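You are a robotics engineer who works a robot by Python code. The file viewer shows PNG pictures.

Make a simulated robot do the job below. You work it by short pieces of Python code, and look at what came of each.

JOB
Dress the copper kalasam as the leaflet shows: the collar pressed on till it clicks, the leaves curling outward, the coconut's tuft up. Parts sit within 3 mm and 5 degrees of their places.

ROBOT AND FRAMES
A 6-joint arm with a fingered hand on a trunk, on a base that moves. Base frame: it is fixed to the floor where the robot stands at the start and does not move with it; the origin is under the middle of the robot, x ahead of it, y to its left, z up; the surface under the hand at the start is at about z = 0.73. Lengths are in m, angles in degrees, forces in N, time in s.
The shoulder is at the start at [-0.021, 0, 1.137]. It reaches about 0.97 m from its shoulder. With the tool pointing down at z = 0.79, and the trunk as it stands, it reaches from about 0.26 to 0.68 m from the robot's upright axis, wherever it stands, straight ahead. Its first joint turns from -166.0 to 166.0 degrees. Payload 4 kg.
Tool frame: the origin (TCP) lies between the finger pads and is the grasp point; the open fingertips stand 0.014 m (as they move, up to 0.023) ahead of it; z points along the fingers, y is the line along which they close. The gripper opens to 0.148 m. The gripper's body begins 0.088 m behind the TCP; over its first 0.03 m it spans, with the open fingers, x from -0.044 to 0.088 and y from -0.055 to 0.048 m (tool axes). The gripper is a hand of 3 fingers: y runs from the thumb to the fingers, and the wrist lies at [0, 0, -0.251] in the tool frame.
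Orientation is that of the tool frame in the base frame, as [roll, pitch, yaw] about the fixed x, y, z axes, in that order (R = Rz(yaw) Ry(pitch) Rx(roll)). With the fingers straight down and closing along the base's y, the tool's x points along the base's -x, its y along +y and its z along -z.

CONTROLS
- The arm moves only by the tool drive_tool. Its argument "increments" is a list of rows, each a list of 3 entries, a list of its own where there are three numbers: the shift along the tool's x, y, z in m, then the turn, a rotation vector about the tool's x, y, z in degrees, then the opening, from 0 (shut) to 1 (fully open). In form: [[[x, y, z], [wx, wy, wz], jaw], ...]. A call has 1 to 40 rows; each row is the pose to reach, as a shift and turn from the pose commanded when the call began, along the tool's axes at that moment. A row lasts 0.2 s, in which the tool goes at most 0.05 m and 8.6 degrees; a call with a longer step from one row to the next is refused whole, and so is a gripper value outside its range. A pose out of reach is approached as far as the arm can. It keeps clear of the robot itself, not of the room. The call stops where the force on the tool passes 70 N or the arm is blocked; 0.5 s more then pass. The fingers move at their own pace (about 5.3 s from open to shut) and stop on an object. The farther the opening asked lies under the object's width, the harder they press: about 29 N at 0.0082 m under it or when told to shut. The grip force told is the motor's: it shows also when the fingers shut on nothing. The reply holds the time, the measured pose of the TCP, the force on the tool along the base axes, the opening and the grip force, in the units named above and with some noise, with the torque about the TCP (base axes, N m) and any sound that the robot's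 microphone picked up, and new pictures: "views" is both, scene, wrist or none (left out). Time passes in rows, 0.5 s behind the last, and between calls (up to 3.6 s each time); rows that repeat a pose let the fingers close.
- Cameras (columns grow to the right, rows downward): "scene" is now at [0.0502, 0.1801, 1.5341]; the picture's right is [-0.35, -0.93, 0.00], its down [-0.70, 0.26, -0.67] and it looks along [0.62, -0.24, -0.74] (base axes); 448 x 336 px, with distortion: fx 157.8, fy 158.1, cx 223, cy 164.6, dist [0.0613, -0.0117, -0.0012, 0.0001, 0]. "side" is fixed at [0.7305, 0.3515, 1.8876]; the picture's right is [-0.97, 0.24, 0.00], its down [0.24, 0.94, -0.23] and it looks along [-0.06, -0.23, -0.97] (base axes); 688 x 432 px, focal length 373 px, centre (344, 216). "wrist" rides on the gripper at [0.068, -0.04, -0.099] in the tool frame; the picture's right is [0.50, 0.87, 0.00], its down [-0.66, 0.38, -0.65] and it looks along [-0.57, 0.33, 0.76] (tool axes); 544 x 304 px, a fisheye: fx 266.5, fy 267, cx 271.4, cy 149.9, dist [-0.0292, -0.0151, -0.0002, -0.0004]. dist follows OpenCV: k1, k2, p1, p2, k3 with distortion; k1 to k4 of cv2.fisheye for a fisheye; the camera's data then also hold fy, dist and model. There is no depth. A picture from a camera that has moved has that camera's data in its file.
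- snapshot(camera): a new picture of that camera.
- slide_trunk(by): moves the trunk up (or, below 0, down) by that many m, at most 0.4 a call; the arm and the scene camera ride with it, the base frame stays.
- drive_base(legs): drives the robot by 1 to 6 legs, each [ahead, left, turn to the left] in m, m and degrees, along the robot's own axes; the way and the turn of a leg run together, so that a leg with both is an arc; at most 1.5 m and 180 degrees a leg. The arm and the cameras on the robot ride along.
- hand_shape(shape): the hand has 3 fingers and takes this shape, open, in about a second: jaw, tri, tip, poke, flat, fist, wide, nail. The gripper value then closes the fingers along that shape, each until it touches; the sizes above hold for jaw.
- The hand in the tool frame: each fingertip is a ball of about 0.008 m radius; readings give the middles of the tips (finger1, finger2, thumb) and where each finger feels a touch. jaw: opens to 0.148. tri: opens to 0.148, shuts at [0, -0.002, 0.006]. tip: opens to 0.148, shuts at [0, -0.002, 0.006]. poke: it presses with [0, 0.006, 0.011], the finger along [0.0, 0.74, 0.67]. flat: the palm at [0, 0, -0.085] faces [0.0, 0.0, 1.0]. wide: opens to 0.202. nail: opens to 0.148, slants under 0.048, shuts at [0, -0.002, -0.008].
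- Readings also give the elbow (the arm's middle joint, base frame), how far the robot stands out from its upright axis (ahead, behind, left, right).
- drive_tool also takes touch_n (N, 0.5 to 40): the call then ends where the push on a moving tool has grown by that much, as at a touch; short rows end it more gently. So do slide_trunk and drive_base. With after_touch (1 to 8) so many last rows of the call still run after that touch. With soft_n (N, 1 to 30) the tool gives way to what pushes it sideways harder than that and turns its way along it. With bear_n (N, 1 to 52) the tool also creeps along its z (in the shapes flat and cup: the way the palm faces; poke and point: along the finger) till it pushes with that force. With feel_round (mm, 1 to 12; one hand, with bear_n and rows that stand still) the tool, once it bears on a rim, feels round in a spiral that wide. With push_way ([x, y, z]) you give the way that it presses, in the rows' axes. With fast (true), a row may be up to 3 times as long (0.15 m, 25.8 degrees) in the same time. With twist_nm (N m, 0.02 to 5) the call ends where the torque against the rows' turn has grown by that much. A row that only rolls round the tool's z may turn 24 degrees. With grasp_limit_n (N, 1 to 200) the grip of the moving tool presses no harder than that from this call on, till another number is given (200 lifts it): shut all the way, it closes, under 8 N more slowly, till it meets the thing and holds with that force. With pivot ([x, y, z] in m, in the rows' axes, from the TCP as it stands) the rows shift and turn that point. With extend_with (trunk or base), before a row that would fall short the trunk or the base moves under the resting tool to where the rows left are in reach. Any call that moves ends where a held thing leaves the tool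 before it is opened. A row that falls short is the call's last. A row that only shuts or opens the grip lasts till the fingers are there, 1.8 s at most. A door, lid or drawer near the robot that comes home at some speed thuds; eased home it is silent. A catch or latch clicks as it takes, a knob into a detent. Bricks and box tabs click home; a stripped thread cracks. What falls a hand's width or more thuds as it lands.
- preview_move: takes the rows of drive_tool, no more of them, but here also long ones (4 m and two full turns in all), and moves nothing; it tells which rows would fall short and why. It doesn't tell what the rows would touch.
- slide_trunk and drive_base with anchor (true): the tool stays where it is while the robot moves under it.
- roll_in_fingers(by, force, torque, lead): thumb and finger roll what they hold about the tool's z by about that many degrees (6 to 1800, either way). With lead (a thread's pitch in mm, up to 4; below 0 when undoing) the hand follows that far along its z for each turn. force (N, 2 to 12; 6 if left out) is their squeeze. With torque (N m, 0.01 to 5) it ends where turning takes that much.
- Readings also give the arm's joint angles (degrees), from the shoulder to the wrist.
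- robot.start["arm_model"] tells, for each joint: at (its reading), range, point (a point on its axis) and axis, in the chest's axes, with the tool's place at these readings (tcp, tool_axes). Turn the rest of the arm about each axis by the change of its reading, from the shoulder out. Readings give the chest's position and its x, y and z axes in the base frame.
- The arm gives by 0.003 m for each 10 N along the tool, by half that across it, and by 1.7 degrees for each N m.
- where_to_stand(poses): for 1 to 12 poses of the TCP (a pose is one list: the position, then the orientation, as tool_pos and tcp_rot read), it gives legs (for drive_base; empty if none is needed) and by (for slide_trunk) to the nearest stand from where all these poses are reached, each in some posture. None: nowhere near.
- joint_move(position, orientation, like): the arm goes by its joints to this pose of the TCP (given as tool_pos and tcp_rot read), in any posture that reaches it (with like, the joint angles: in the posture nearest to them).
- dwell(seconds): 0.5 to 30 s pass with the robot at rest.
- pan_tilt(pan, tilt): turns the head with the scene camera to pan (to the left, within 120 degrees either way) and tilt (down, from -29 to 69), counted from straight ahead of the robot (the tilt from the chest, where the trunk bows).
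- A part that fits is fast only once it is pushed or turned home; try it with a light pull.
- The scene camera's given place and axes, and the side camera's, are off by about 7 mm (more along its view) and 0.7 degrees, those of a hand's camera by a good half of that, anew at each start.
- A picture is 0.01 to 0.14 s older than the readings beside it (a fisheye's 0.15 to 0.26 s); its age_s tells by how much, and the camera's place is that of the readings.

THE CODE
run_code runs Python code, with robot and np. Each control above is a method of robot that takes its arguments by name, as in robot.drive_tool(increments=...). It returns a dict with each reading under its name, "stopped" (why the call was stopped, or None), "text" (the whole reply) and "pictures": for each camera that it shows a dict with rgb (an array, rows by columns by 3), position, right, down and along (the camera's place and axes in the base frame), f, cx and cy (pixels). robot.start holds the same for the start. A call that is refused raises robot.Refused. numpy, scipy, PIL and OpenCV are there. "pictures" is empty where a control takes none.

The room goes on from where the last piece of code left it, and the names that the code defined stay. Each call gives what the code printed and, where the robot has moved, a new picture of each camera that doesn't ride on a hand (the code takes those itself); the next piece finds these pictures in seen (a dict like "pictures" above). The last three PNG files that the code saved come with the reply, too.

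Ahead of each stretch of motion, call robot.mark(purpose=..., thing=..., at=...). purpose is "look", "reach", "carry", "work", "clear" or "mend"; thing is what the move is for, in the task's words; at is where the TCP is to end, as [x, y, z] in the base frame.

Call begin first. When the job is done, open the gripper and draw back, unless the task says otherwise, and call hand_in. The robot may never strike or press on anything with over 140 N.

Request:
begin()

```text
The code runs in /workdir/runs/start0.
t: 0.0
tool_pos: [0.4417, -0.1099, 1.0755]
tcp_rot: [-179.9, 0.0, -179.9]
contact_force: [-0.4, 0.6, -0.2]
wrist_torque: [-0.04, -0.02, 0.0]
grip_width: 0.1479
grip_force: 0.1
shape: jaw
fingertips: [[0.07, 0.0412, 0.0066], [-0.0712, 0.0403, 0.0061], [-0.0003, -0.0819, 0.0063]]
joint angles: [14.1, 12.9, 0.0, 102.3, 2.0, 58.1, -105.0]
elbow: [0.1368, -0.0272, 1.4761]
trunk travel left (down, up): [-0.285, 0.031]
robot x, y, heading: [-0.0008, 0.0018, -0.1]
stands out: [0.524, 0.269, 0.355, 0.26]
chest position: [-0.0513, 0.0001, 1.1412]
chest axes: [[0.9928, 0.0, -0.1199], [0.0, 1.0, 0.0], [0.1199, 0.0, 0.9928]]
head pan, tilt: [-20.8, 48.1]
at 0 s; pictures: scene, side
```

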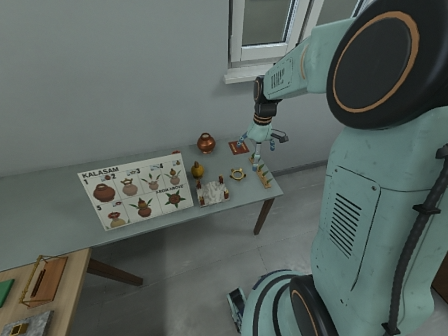

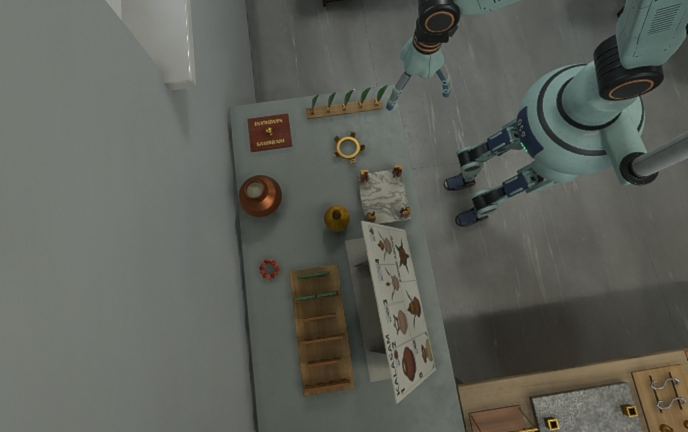

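```python
from PIL import Image
import cv2
print(robot.start.keys())
print(robot.start['arm_model'])
def save(im,name,scale=1,box=None):
    a=im['rgb'] if isinstance(im,dict) else im
    I=Image.fromarray(np.asarray(a).astype(np.uint8))
    if box: I=I.crop(box)
    I=I.resize((int(I.width*scale),int(I.height*scale)),Image.LANCZOS)
    I.save(name)
sc=robot.snapshot(camera='scene')['pictures']['scene']
sd=robot.snapshot(camera='side')['pictures']['side']
wr=robot.snapshot(camera='wrist')['pictures']['wrist']
for p in (sc,sd,wr): print({k:v for k,v in p.items() if k!='rgb'})
save(sc,'a.png',6,(70,120,290,240))
save(sd,'b.png',4,(220,70,460,410))
save(wr,'c.png',2)
```

```text
dict_keys(['stopped', 'text', 't', 'tool_pos', 'tcp_rot', 'contact_force', 'wrist_torque', 'grip_width', 'grip_force', 'shape', 'fingertips', 'joint angles', 'elbow', 'trunk travel left (down, up)', 'robot x, y, heading', 'stands out', 'chest position', 'chest axes', 'head pan, tilt', 'pictures', 'arm_model'])
{'at': [14.08, 12.94, 0.0, 102.28, 1.97, 58.11, -105.02], 'range': [[-164.0, 164.0], [-84.0, 118.0], [0.0, 0.0], [2.0, 147.0], [-164.0, 164.0], [-115.0, 115.0], [-172.0, 172.0]], 'point': [[0.03, 0.0, -0.1675], [0.03, 0.0, 0.0], [0.0544, -0.0061, 0.1095], [0.1473, -0.0294, 0.3564], [0.26, -0.0577, 0.3436], [0.4663, -0.1094, 0.2435], [0.4747, -0.1094, 0.174]], 'axis': [[0.0, 0.0, -1.0], [0.2432, 0.97, 0.0], [0.0, 0.0, 0.0], [0.2432, 0.97, 0.0], [0.8775, -0.22, -0.4262], [0.2572, 0.9659, 0.031], [0.1199, 0.0, -0.9928]], 'slides': [False, False, False, False, False, False, False], 'tcp': [0.4963, -0.1094, -0.0054], 'tool_axes': [[-0.9928, -0.0001, -0.1199], [-0.0001, 1.0, -0.0001], [0.1199, 0.0, -0.9928]]}
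{'position': array([0.0502, 0.1801, 1.5341]), 'right': array([-0.3549, -0.9349,  0.    ]), 'down': array([-0.6957,  0.2641, -0.668 ]), 'along': array([ 0.6245, -0.237 , -0.7442]), 'f': 157.8, 'cx': 223.0, 'cy': 164.6, 'fy': 158.1, 'dist': array([ 0.0613, -0.0117, -0.0012,  0.0001,  0.    ]), 'model': 'radial', 'age_s': 0.019}
{'position': array([0.7305, 0.3515, 1.8876]), 'right': array([-0.9703,  0.2418,  0.    ]), 'down': array([ 0.2351,  0.9435, -0.2336]), 'along': array([-0.0565, -0.2267, -0.9723]), 'f': 373.0, 'cx': 344.0, 'cy': 216.0, 'age_s': 0.095}
{'position': array([ 0.374 , -0.1483,  1.1744]), 'right': array([-4.997e-01,  8.663e-01,  7.000e-04]), 'down': array([0.6568, 0.3783, 0.6523]), 'along': array([ 0.5648,  0.3263, -0.758 ]), 'f': 266.5, 'cx': 271.4, 'cy': 149.9, 'fy': 267.0, 'dist': array([-0.0292, -0.0151, -0.0002, -0.0004]), 'model': 'fisheye', 'age_s': 0.196}
at 0 s; pictures: a.png, b.png, c.png
```

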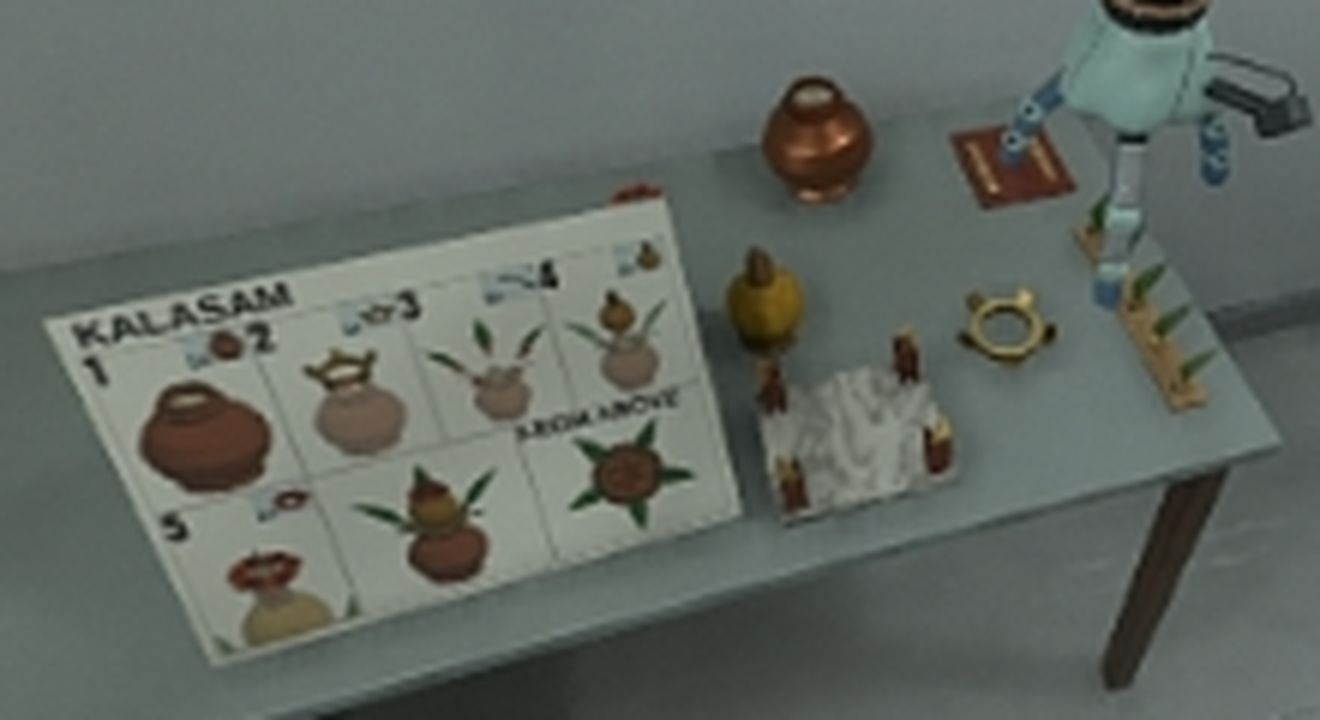

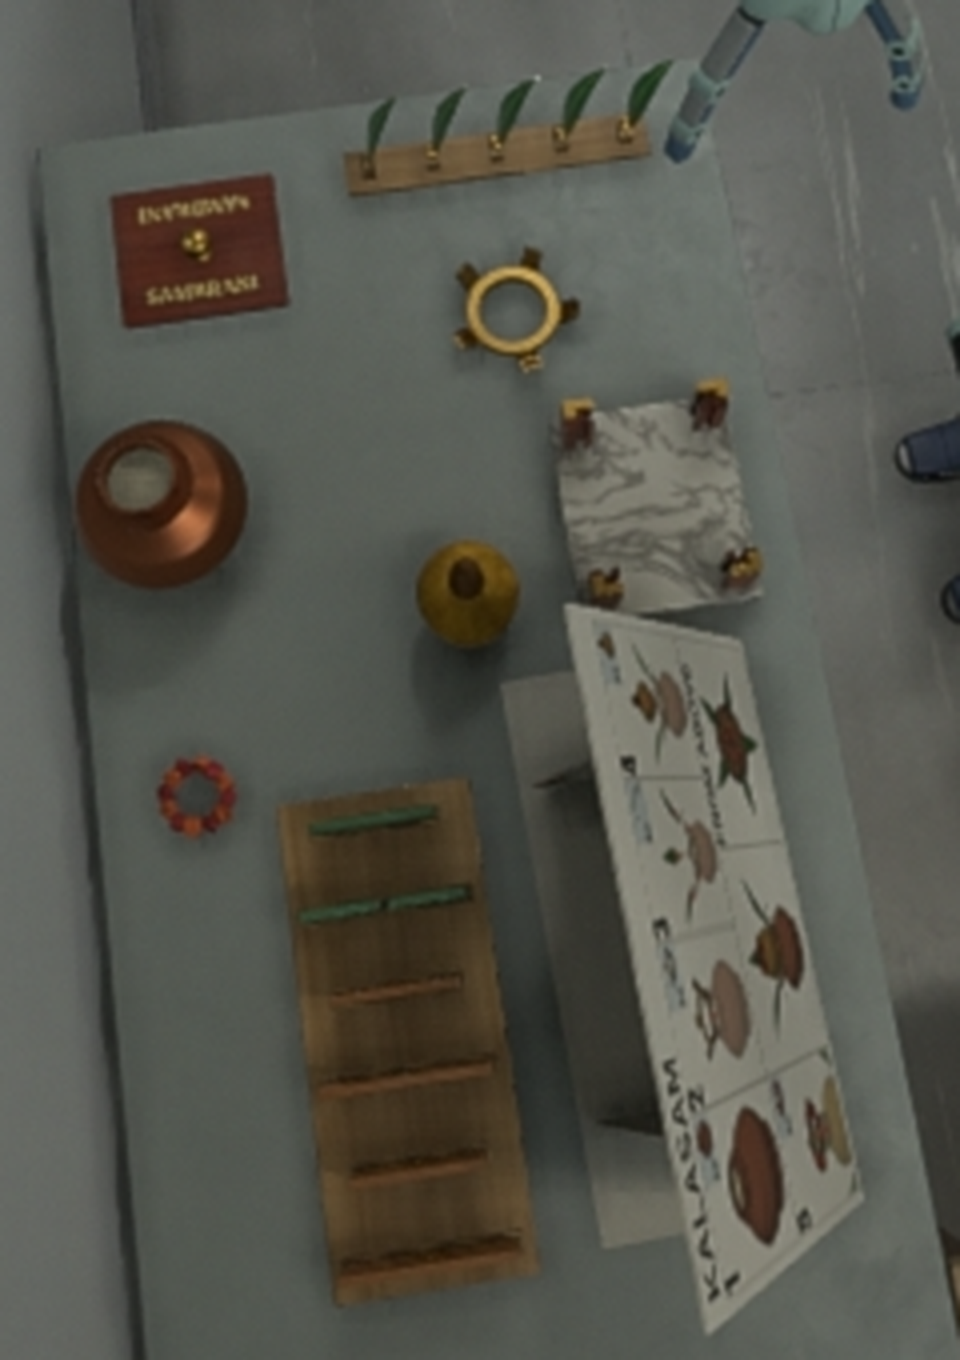

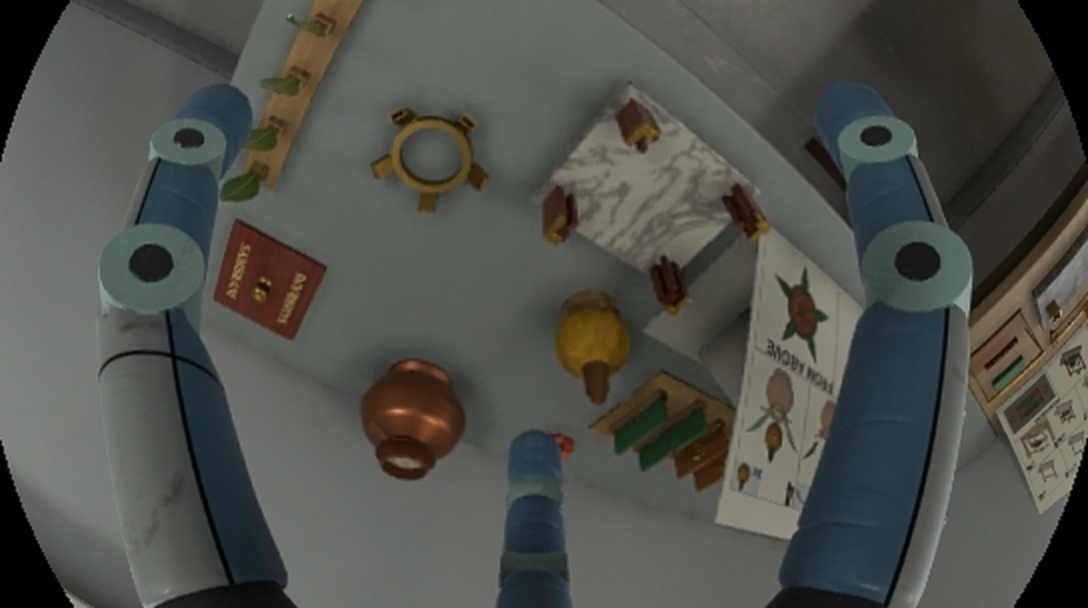

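```python
from scipy.spatial.transform import Rotation as Rot
def avg(cam,n=12):
    ps=[robot.snapshot(camera=cam)['pictures'][cam] for _ in range(n)]
    p=dict(ps[-1]); p['rgb']=np.mean([q['rgb'].astype(float) for q in ps],axis=0)
    return p
def Kof(p): return np.array([[p['f'],0,p['cx']],[0,p.get('fy',p['f']),p['cy']],[0,0,1.]])
def Rof(p): return np.array([p['right'],p['down'],p['along']]).T
def ray(p,u,v):
    pt=np.array([[[u,v]]],float)
    if p.get('model')=='fisheye': n=cv2.fisheye.undistortPoints(pt,Kof(p),np.array(p['dist'],float))[0,0]
    elif 'dist' in p: n=cv2.undistortPointsIter(pt,Kof(p),np.array(p['dist'],float),None,None,(3,100,1e-9))[0,0]
    else: n=[(u-p['cx'])/p['f'],(v-p['cy'])/p['f']]
    d=Rof(p)@np.array([n[0],n[1],1]); return d/np.linalg.norm(d)
def onz(p,u,v,z):
    d=ray(p,u,v); o=np.array(p['position']); return o+d*(z-o[2])/d[2]
def proj(p,X):
    X=np.atleast_2d(np.array(X,float)); c=(X-p['position'])@Rof(p)
    if p.get('model')=='fisheye':
        r=np.hypot(c[:,0],c[:,1]); th=np.arctan2(r,c[:,2]); k=p['dist']
        td=th*(1+k[0]*th**2+k[1]*th**4+k[2]*th**6+k[3]*th**8); s=td/np.maximum(r,1e-12)
        return np.c_[p['cx']+p['f']*c[:,0]*s,p['cy']+p['fy']*c[:,1]*s]
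    return cv2.projectPoints(c,np.zeros(3),np.zeros(3),Kof(p),np.array(p.get('dist',np.zeros(5)),float))[0][:,0]
def tri(obs):
    A=np.zeros((3,3));b=np.zeros(3)
    for p,u,v in obs:
        d=ray(p,u,v);M=np.eye(3)-np.outer(d,d);A+=M;b+=M@p['position']
    X=np.linalg.solve(A,b)
    return X,[np.round(proj(p,X)[0]-[u,v],1) for p,u,v in obs]
np.set_printoptions(precision=4,suppress=True)
SC=avg('scene',16);SD=avg('side',16);W0=avg('wrist',16)
def enh(a,g=1.5): return np.clip(a*g,0,255)
# rectify leaflet
src=np.float32([[70+45/6,120+318/6],[70+664/6,120+198/6],[70+742/6,120+514/6],[70+216/6,120+666/6]])-0.5
H=cv2.getPerspectiveTransform(src,np.float32([[0,0],[1400,0],[1400,800],[0,800]]))
Image.fromarray(cv2.warpPerspective(enh(SC['rgb']).astype(np.uint8),H,(1400,800),flags=cv2.INTER_LANCZOS4)).save('a.png')
src=np.float32([[220+708/4,70+1334/4],[220+566/4,70+604/4],[220+742/4,70+638/4],[220+864/4,70+1196/4]])-0.5
H=cv2.getPerspectiveTransform(src,np.float32([[0,0],[1400,0],[1400,800],[0,800]]))
Image.fromarray(cv2.warpPerspective(enh(SD['rgb']).astype(np.uint8),H,(1400,800),flags=cv2.INTER_LANCZOS4)).save('b.png')
save(enh(W0['rgb']),'c.png',5,(90,0,370,260))
print(robot.dwell.__doc__)
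```

```text
None
at 0 s; pictures: a.png, b.png, c.png
```

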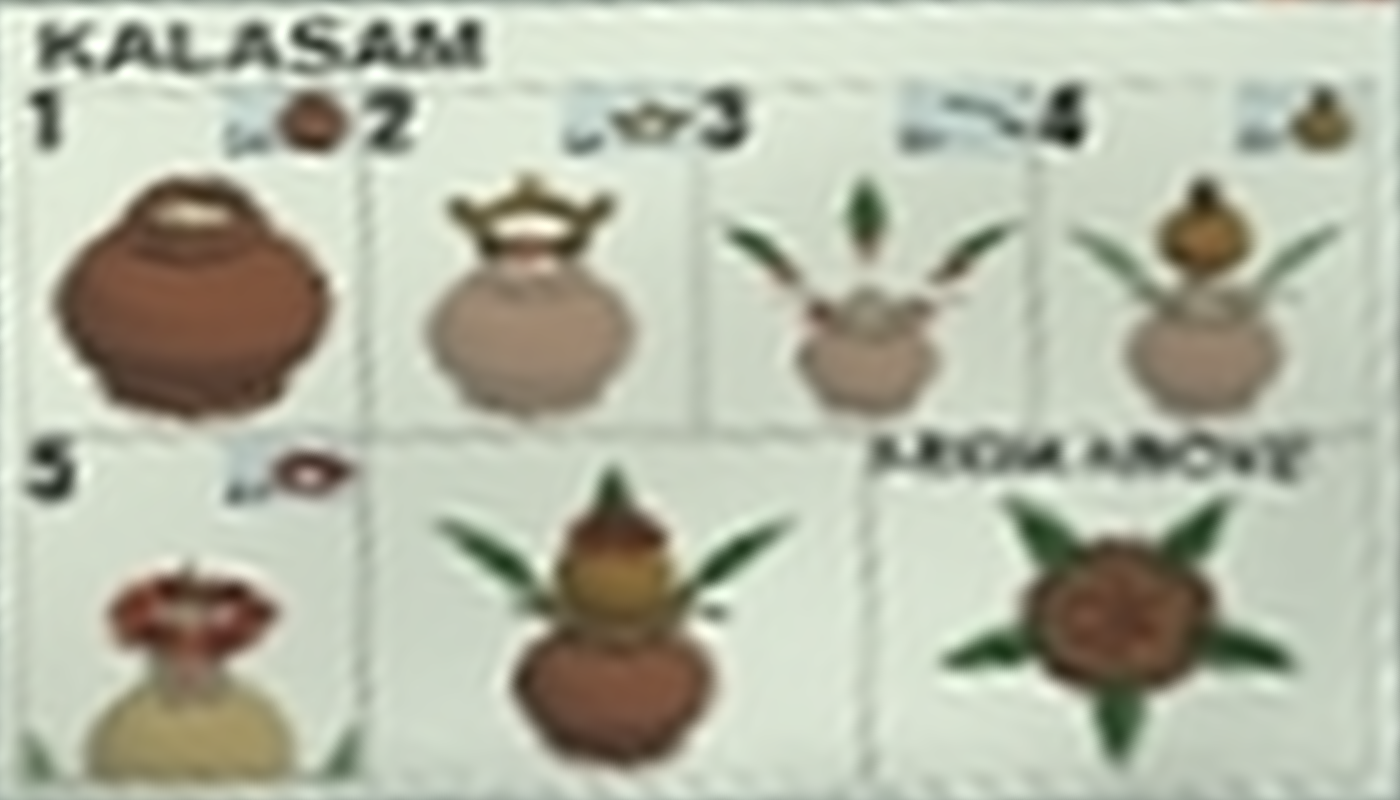

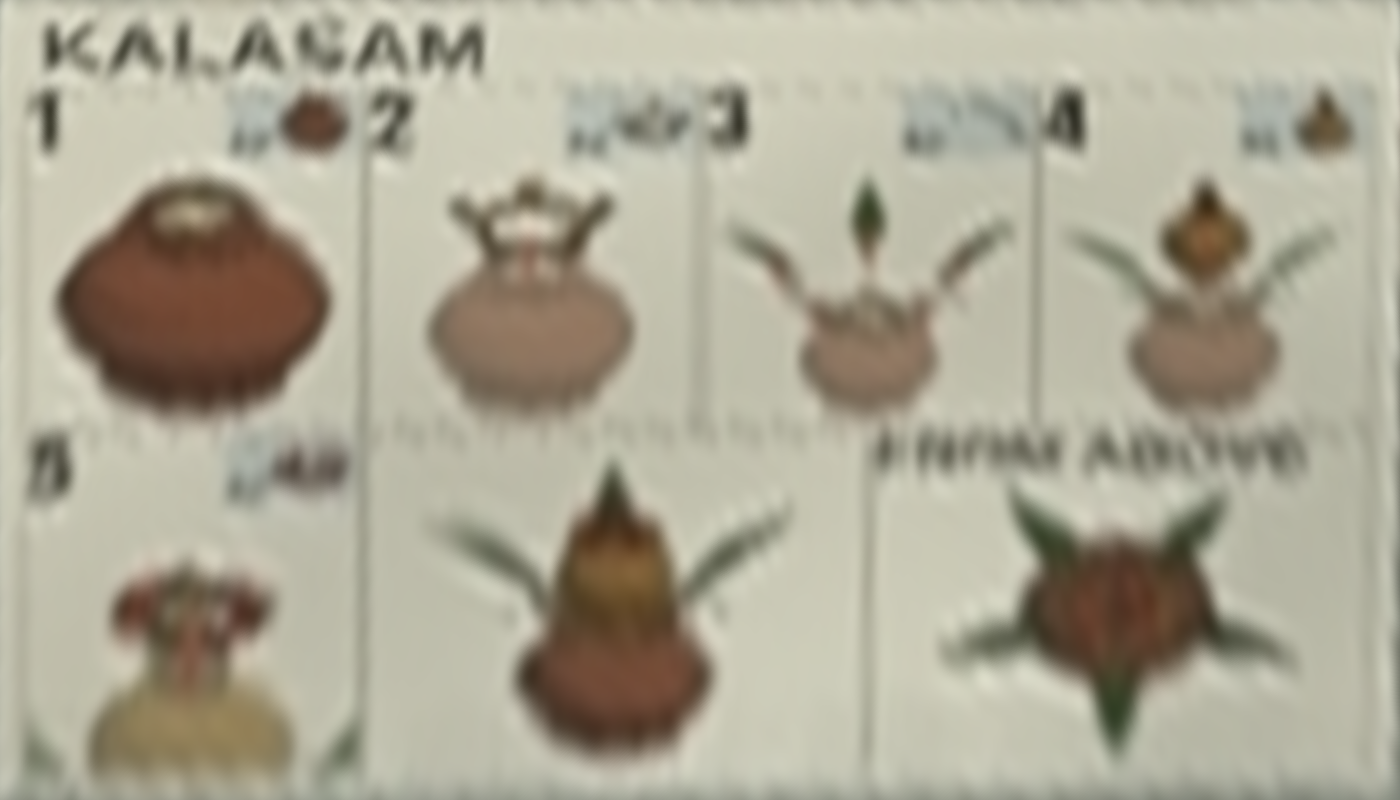

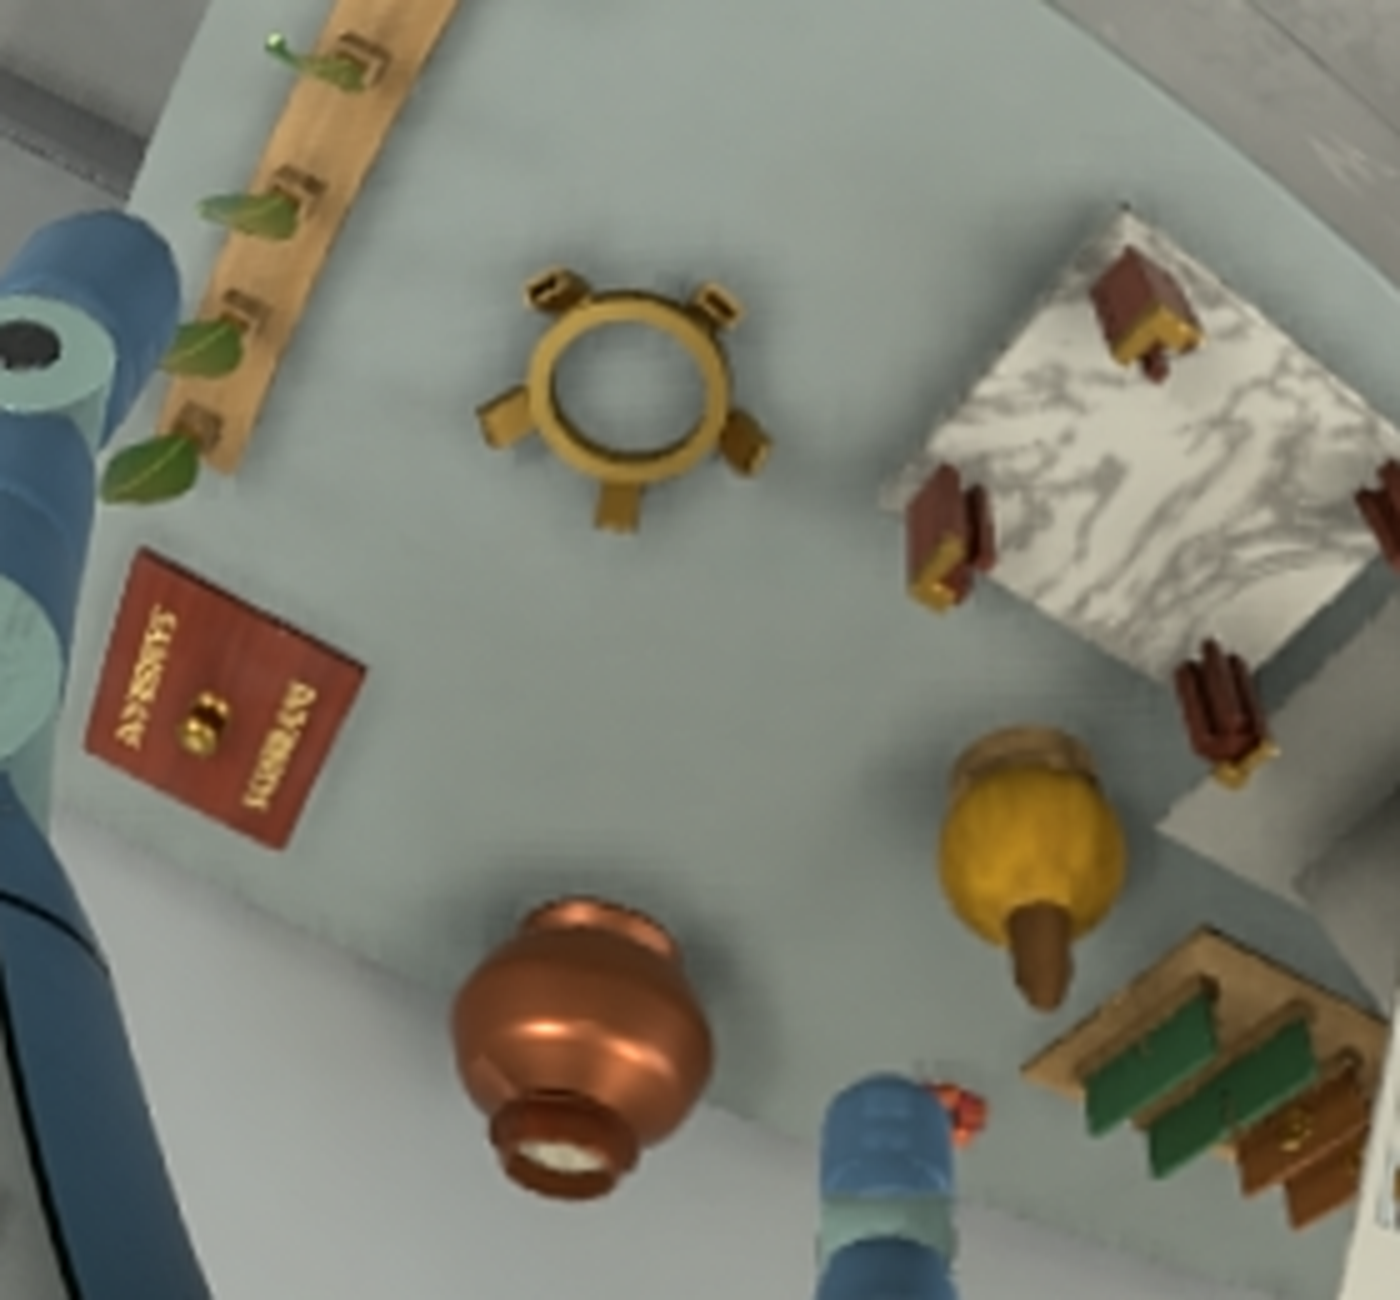

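```python
s=lambda x,y:(SD,220+x/4-.5,70+y/4-.5)
c=lambda x,y:(SC,70+x/6-.5,120+y/6-.5)
w=lambda x,y:(W0,90+x/5-.5,y/5-.5)
for n,o in dict(collar=[s(513,310),c(1007,325),w(628,390)],
 pot=[s(138,476),c(814,92),w(560,1158)],
 tuft=[s(464,572),c(756,250),w(1046,1000)],
 lidcorner1=[s(290,304),c(986,209),w(368,670)],
 lidcorner2=[s(273,175),c(1077,187),w(140,549)],
 lidcorner3=[s(124,327),c(950,134),w(283,851)],
 rackcorner=[s(350,197),c(1074,231),w(236,474)],
 marble=[s(761,595),c(782,518)],
 ring=[s(197,796),c(636,197)],
 leaftip1=[s(394,98),w(102,497)],
 leaftip3=[s(537,78),w(200,209)],
 leaftip4=[s(606,68),w(272,41),c(1190,305)],
 leaftip5=[s(673,60),c(1216,351)],
 ).items():
    print(n,tri(o), onz(*o[0],0.73))
save(enh(SD['rgb']),'a.png',12,(295,75,405,175))
save(enh(SC['rgb']),'b.png',12,(185,125,290,200))
save(enh(SD['rgb']),'c.png',10,(230,165,360,290))
```

```text
collar (array([ 0.5974, -0.1324,  0.7523]), [array([-0.,  1.]), array([1.2, 0.3]), array([0.7, 2.8])]) [ 0.5938 -0.1454  0.73  ]
pot (array([ 0.9052, -0.0244,  0.8623]), [array([-0.6,  1.7]), array([1.4, 0.4]), array([1.2, 2.3])]) [ 0.9248 -0.0783  0.73  ]
tuft (array([0.694 , 0.0996, 0.859 ]), [array([-0.5,  1.4]), array([1.3, 0.3]), array([1.3, 1.9])]) [0.6868 0.0638 0.73  ]
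lidcorner1 (array([ 0.774 , -0.185 ,  0.7443]), [array([-0.1,  1.1]), array([1. , 0.1]), array([0.8, 1.7])]) [ 0.7733 -0.1957  0.73  ]
lidcorner2 (array([ 0.763 , -0.301 ,  0.7482]), [array([-0.1,  1.1]), array([1.2, 0.4]), array([0.7, 2.9])]) [ 0.7625 -0.3154  0.73  ]
lidcorner3 (array([ 0.9113, -0.197 ,  0.7461]), [array([-0.4,  1.3]), array([1.3, 0.3]), array([1.3, 2.2])]) [ 0.9118 -0.2089  0.73  ]
rackcorner (array([ 0.7044, -0.2662,  0.7454]), [array([0.1, 1.3]), array([ 1.1, -0. ]), array([0.8, 1.7])]) [ 0.7031 -0.2794  0.73  ]
marble (array([0.4684, 0.1493, 0.7618]), [array([0.6, 1.2]), array([ 0.7, -0.4])]) [0.4617 0.1394 0.73  ]
ring (array([0.9214, 0.1988, 0.7667]), [array([0.9, 2. ]), array([ 0.8, -0.4])]) [0.929  0.1872 0.73  ]
leaftip1 (array([ 0.654 , -0.2872,  0.8482]), [array([0.2, 0.5]), array([-1. ,  0.1])]) [ 0.6455 -0.3619  0.73  ]
leaftip3 (array([ 0.5426, -0.2745,  0.8529]), [array([0.2, 0.4]), array([-1.1,  0.1])]) [ 0.5206 -0.3508  0.73  ]
leaftip4 (array([ 0.4902, -0.2639,  0.8555]), [array([0.2, 1.8]), array([1.4, 2.3]), array([ 1.6, -0.4])]) [ 0.4599 -0.3457  0.73  ]
leaftip5 (array([ 0.4383, -0.2556,  0.8559]), [array([0.3, 2.4]), array([ 1.2, -0.7])]) [ 0.4012 -0.3392  0.73  ]
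at 0 s; pictures: a.png, b.png, c.png
```

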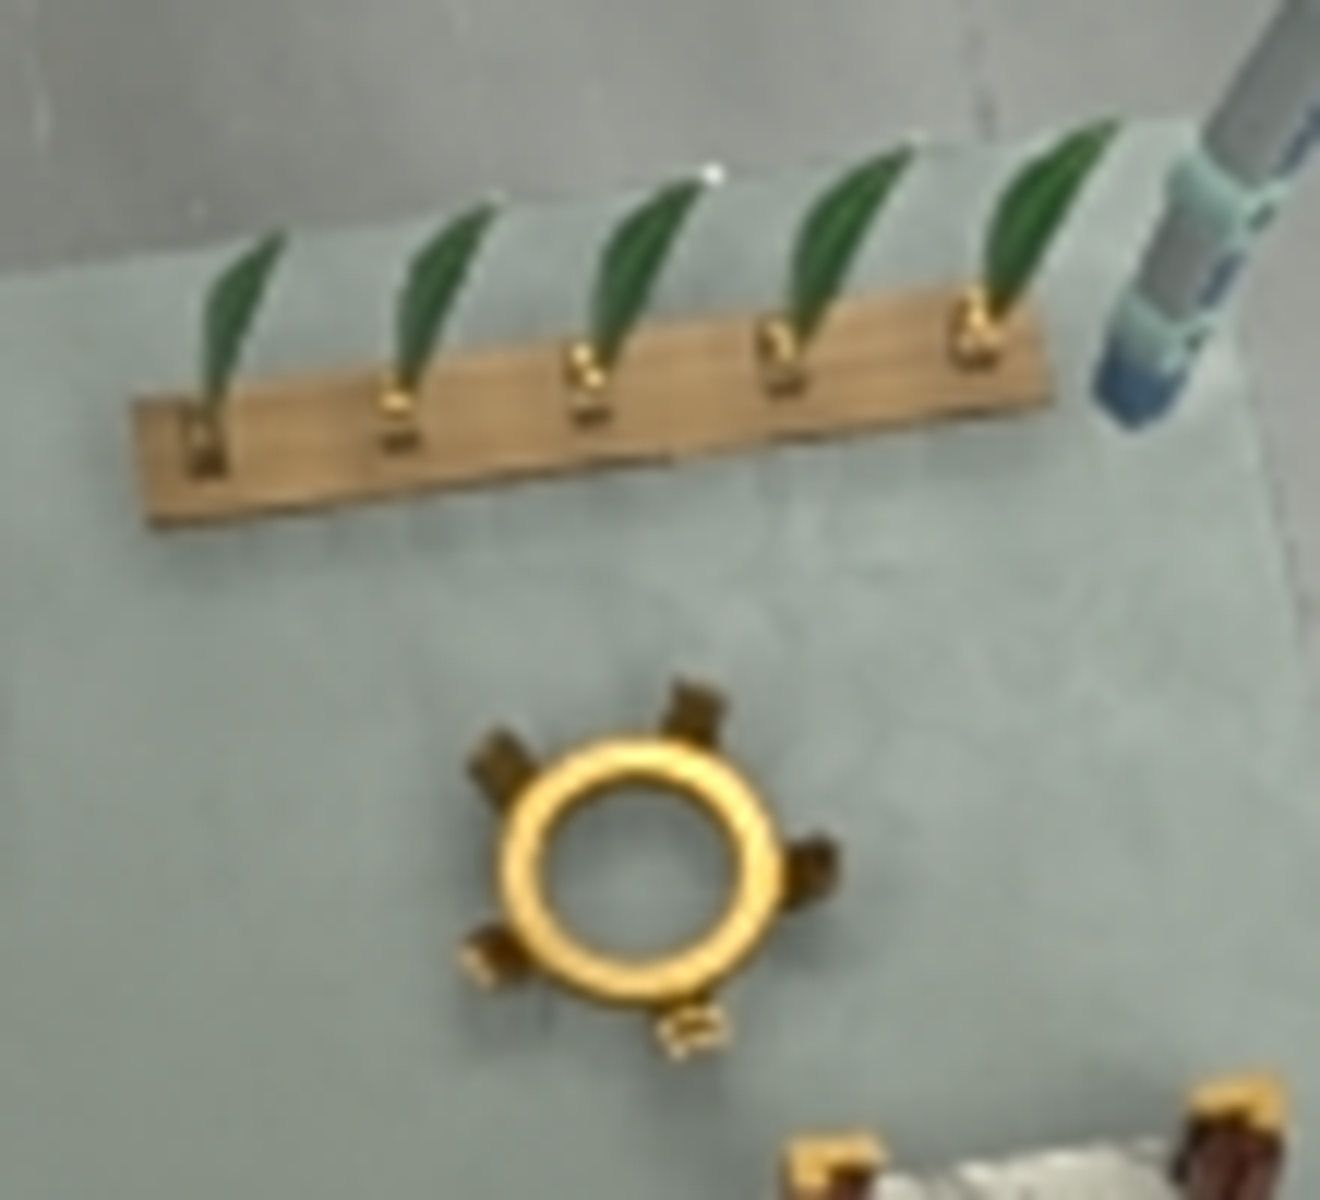

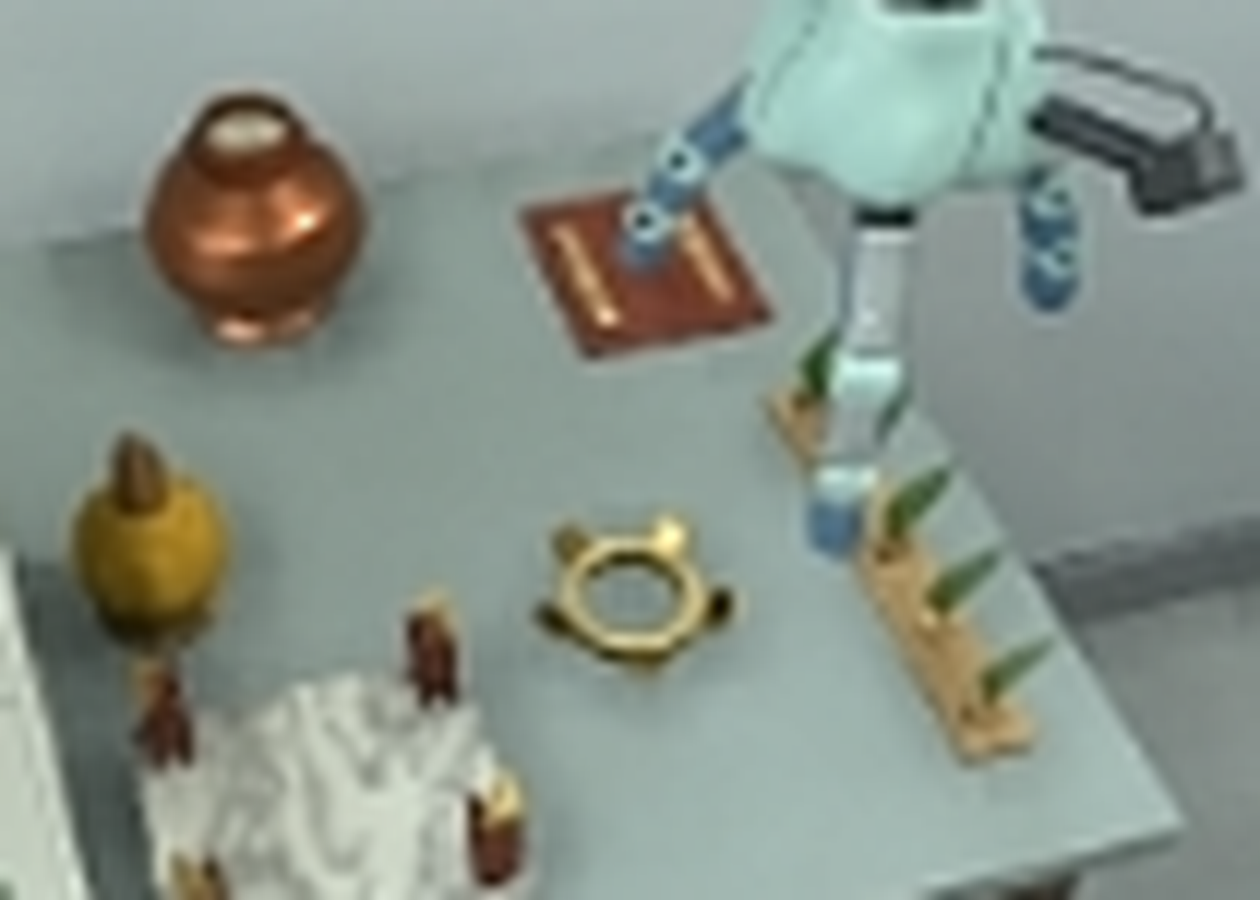

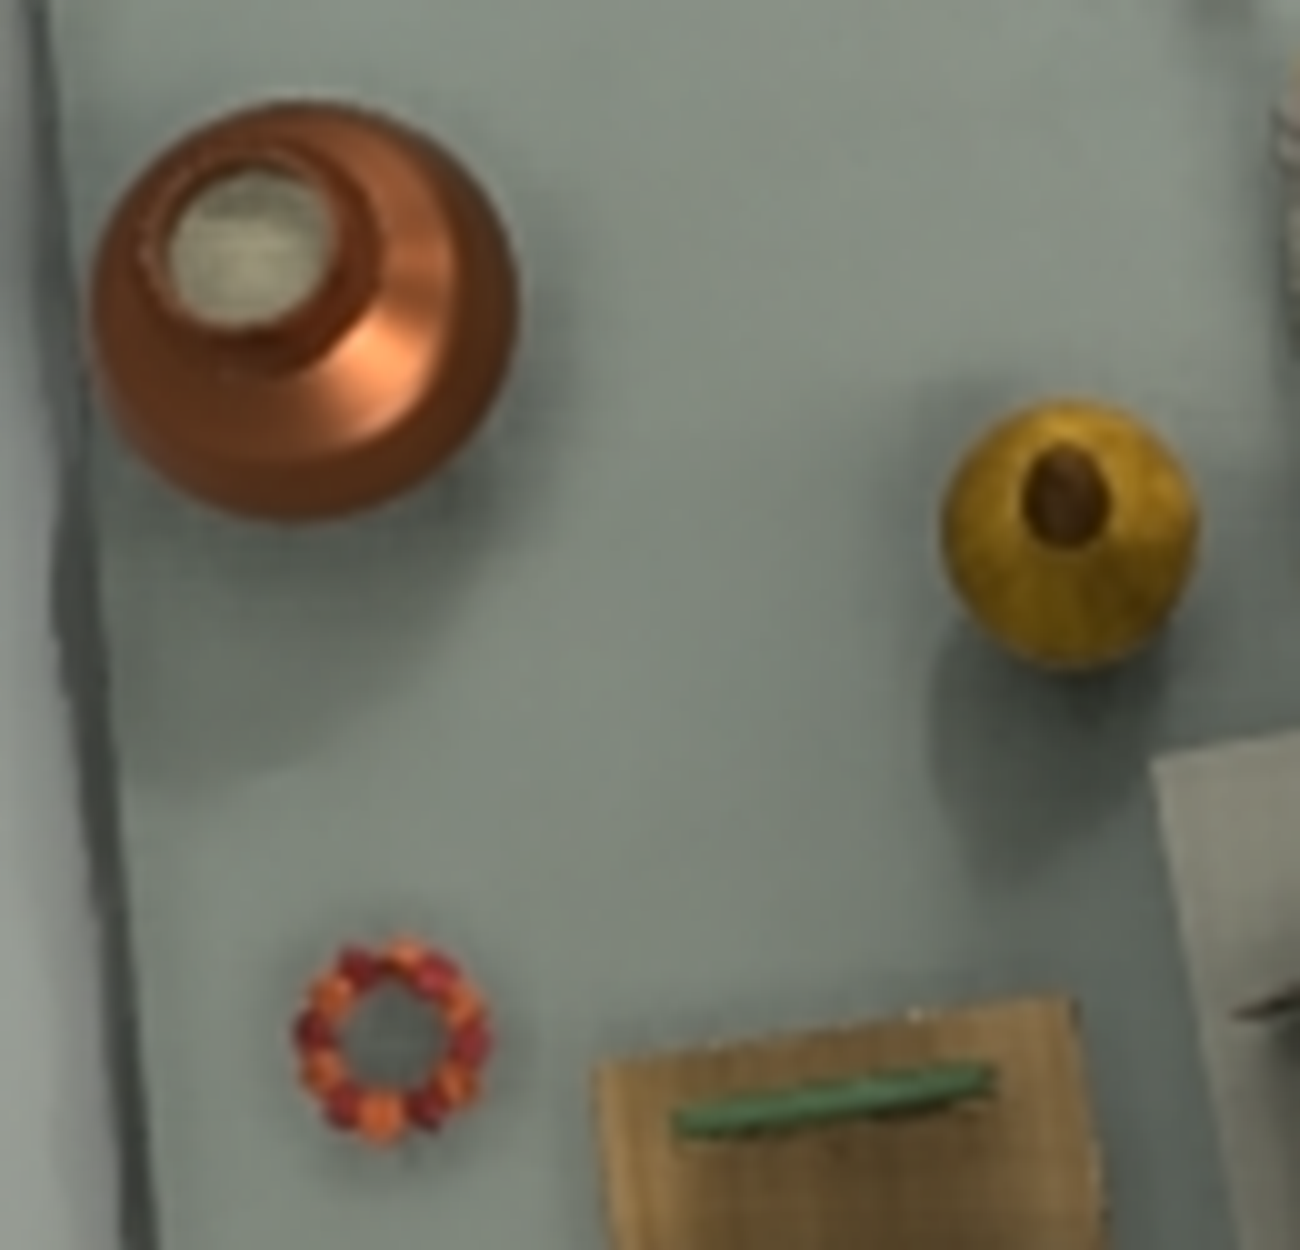

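```python
save(enh(SD['rgb']),'a.png',2.2)
save(enh(SC['rgb']),'b.png',3.2)
save(enh(W0['rgb']),'c.png',2.6)
for uv in [(230,107),(243,280),(257,430),(394,86),(425,255),(462,430),(361,221),(397,403),(405,229),(436,369)]:
    print(uv,onz(SD,*uv,0.735))
for uv in [(247,0),(255,100),(443,185),(456,220),(520,125),(575,178),(580,65)]:
    print('floor',uv,onz(SD,*uv,0.0),onz(SD,*uv,0.1),onz(SD,*uv,0.3))
print(tri([s(566,604),c(664,198)]),tri([s(708,1334),c(45,318)]),tri([s(742,638),c(742,514)]),tri([s(864,1196),c(216,666)]))
print(robot.where_to_stand(poses=[[0.597,-0.132,0.75,180,0,180],[0.905,-0.024,0.87,180,0,180],[0.925,0.195,0.75,180,0,180],[0.905,-0.024,1.02,180,0,180]]))
print(robot.where_to_stand(poses=[[0.597,-0.132,0.75,180,0,180],[0.905,-0.024,0.87,180,0,180],[0.46,-0.25,0.8,180,0,180],[0.905,-0.024,1.02,180,0,180]]))
```

```text
(230, 107) [ 0.949  -0.3833  0.735 ]
(243, 280) [1.0112 0.2032 0.735 ]
(257, 430) [1.0479 0.6205 0.735 ]
(394, 86) [ 0.3831 -0.3253  0.735 ]
(425, 255) [0.4499 0.2641 0.735 ]
(462, 430) [0.4924 0.759  0.735 ]
(361, 221) [0.6152 0.1116 0.735 ]
(397, 403) [0.6496 0.6485 0.735 ]
(405, 229) [0.4872 0.1701 0.735 ]
(436, 369) [0.5153 0.5888 0.735 ]
floor (247, 0) [ 0.8651 -1.5337  0.    ] [ 0.858  -1.4338  0.1   ] [ 0.8437 -1.2341  0.3   ]
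floor (255, 100) [ 0.9443 -0.8608  0.    ] [ 0.933  -0.7966  0.1   ] [ 0.9103 -0.6682  0.3   ]
floor (443, 185) [ 0.0697 -0.1258  0.    ] [ 0.1047 -0.1005  0.1   ] [ 0.1747 -0.0499  0.3   ]
floor (456, 220) [0.0618 0.0727 0.    ] [0.0972 0.0875 0.1   ] [0.1681 0.117  0.3   ]
floor (520, 125) [-0.4485 -0.3554  0.    ] [-0.386 -0.318  0.1  ] [-0.2611 -0.2431  0.3   ]
floor (575, 178) [-0.6255  0.0071  0.    ] [-0.5536  0.0253  0.1   ] [-0.41    0.0618  0.3   ]
floor (580, 65) [-0.9159 -0.6284 -0.    ] [-0.8287 -0.5765  0.1   ] [-0.6543 -0.4727  0.3   ]
(array([0.6413, 0.1718, 1.0058]), [array([0.8, 1.9]), array([ 0.9, -0.5])]) (array([0.6668, 0.5852, 1.0058]), [array([2.1, 3. ]), array([ 2.3, -0.6])]) (array([0.49  , 0.1793, 0.7538]), [array([0.9, 1.8]), array([ 1. , -0.6])]) (array([0.5157, 0.5916, 0.7495]), [array([1.9, 2.4]), array([ 2., -1.])])
{'stopped': None, 'text': 'legs: [[0.375, 0.075, 0.0]]\nby: 0.0', 'legs': [[0.375, 0.075, 0.0]], 'by': 0.0, 'pictures': {}}
{'stopped': None, 'text': 'legs: [[0.375, 0.075, 0.0]]\nby: 0.0', 'legs': [[0.375, 0.075, 0.0]], 'by': 0.0, 'pictures': {}}
at 0 s; pictures: scene, side, a.png, b.png, c.png
```

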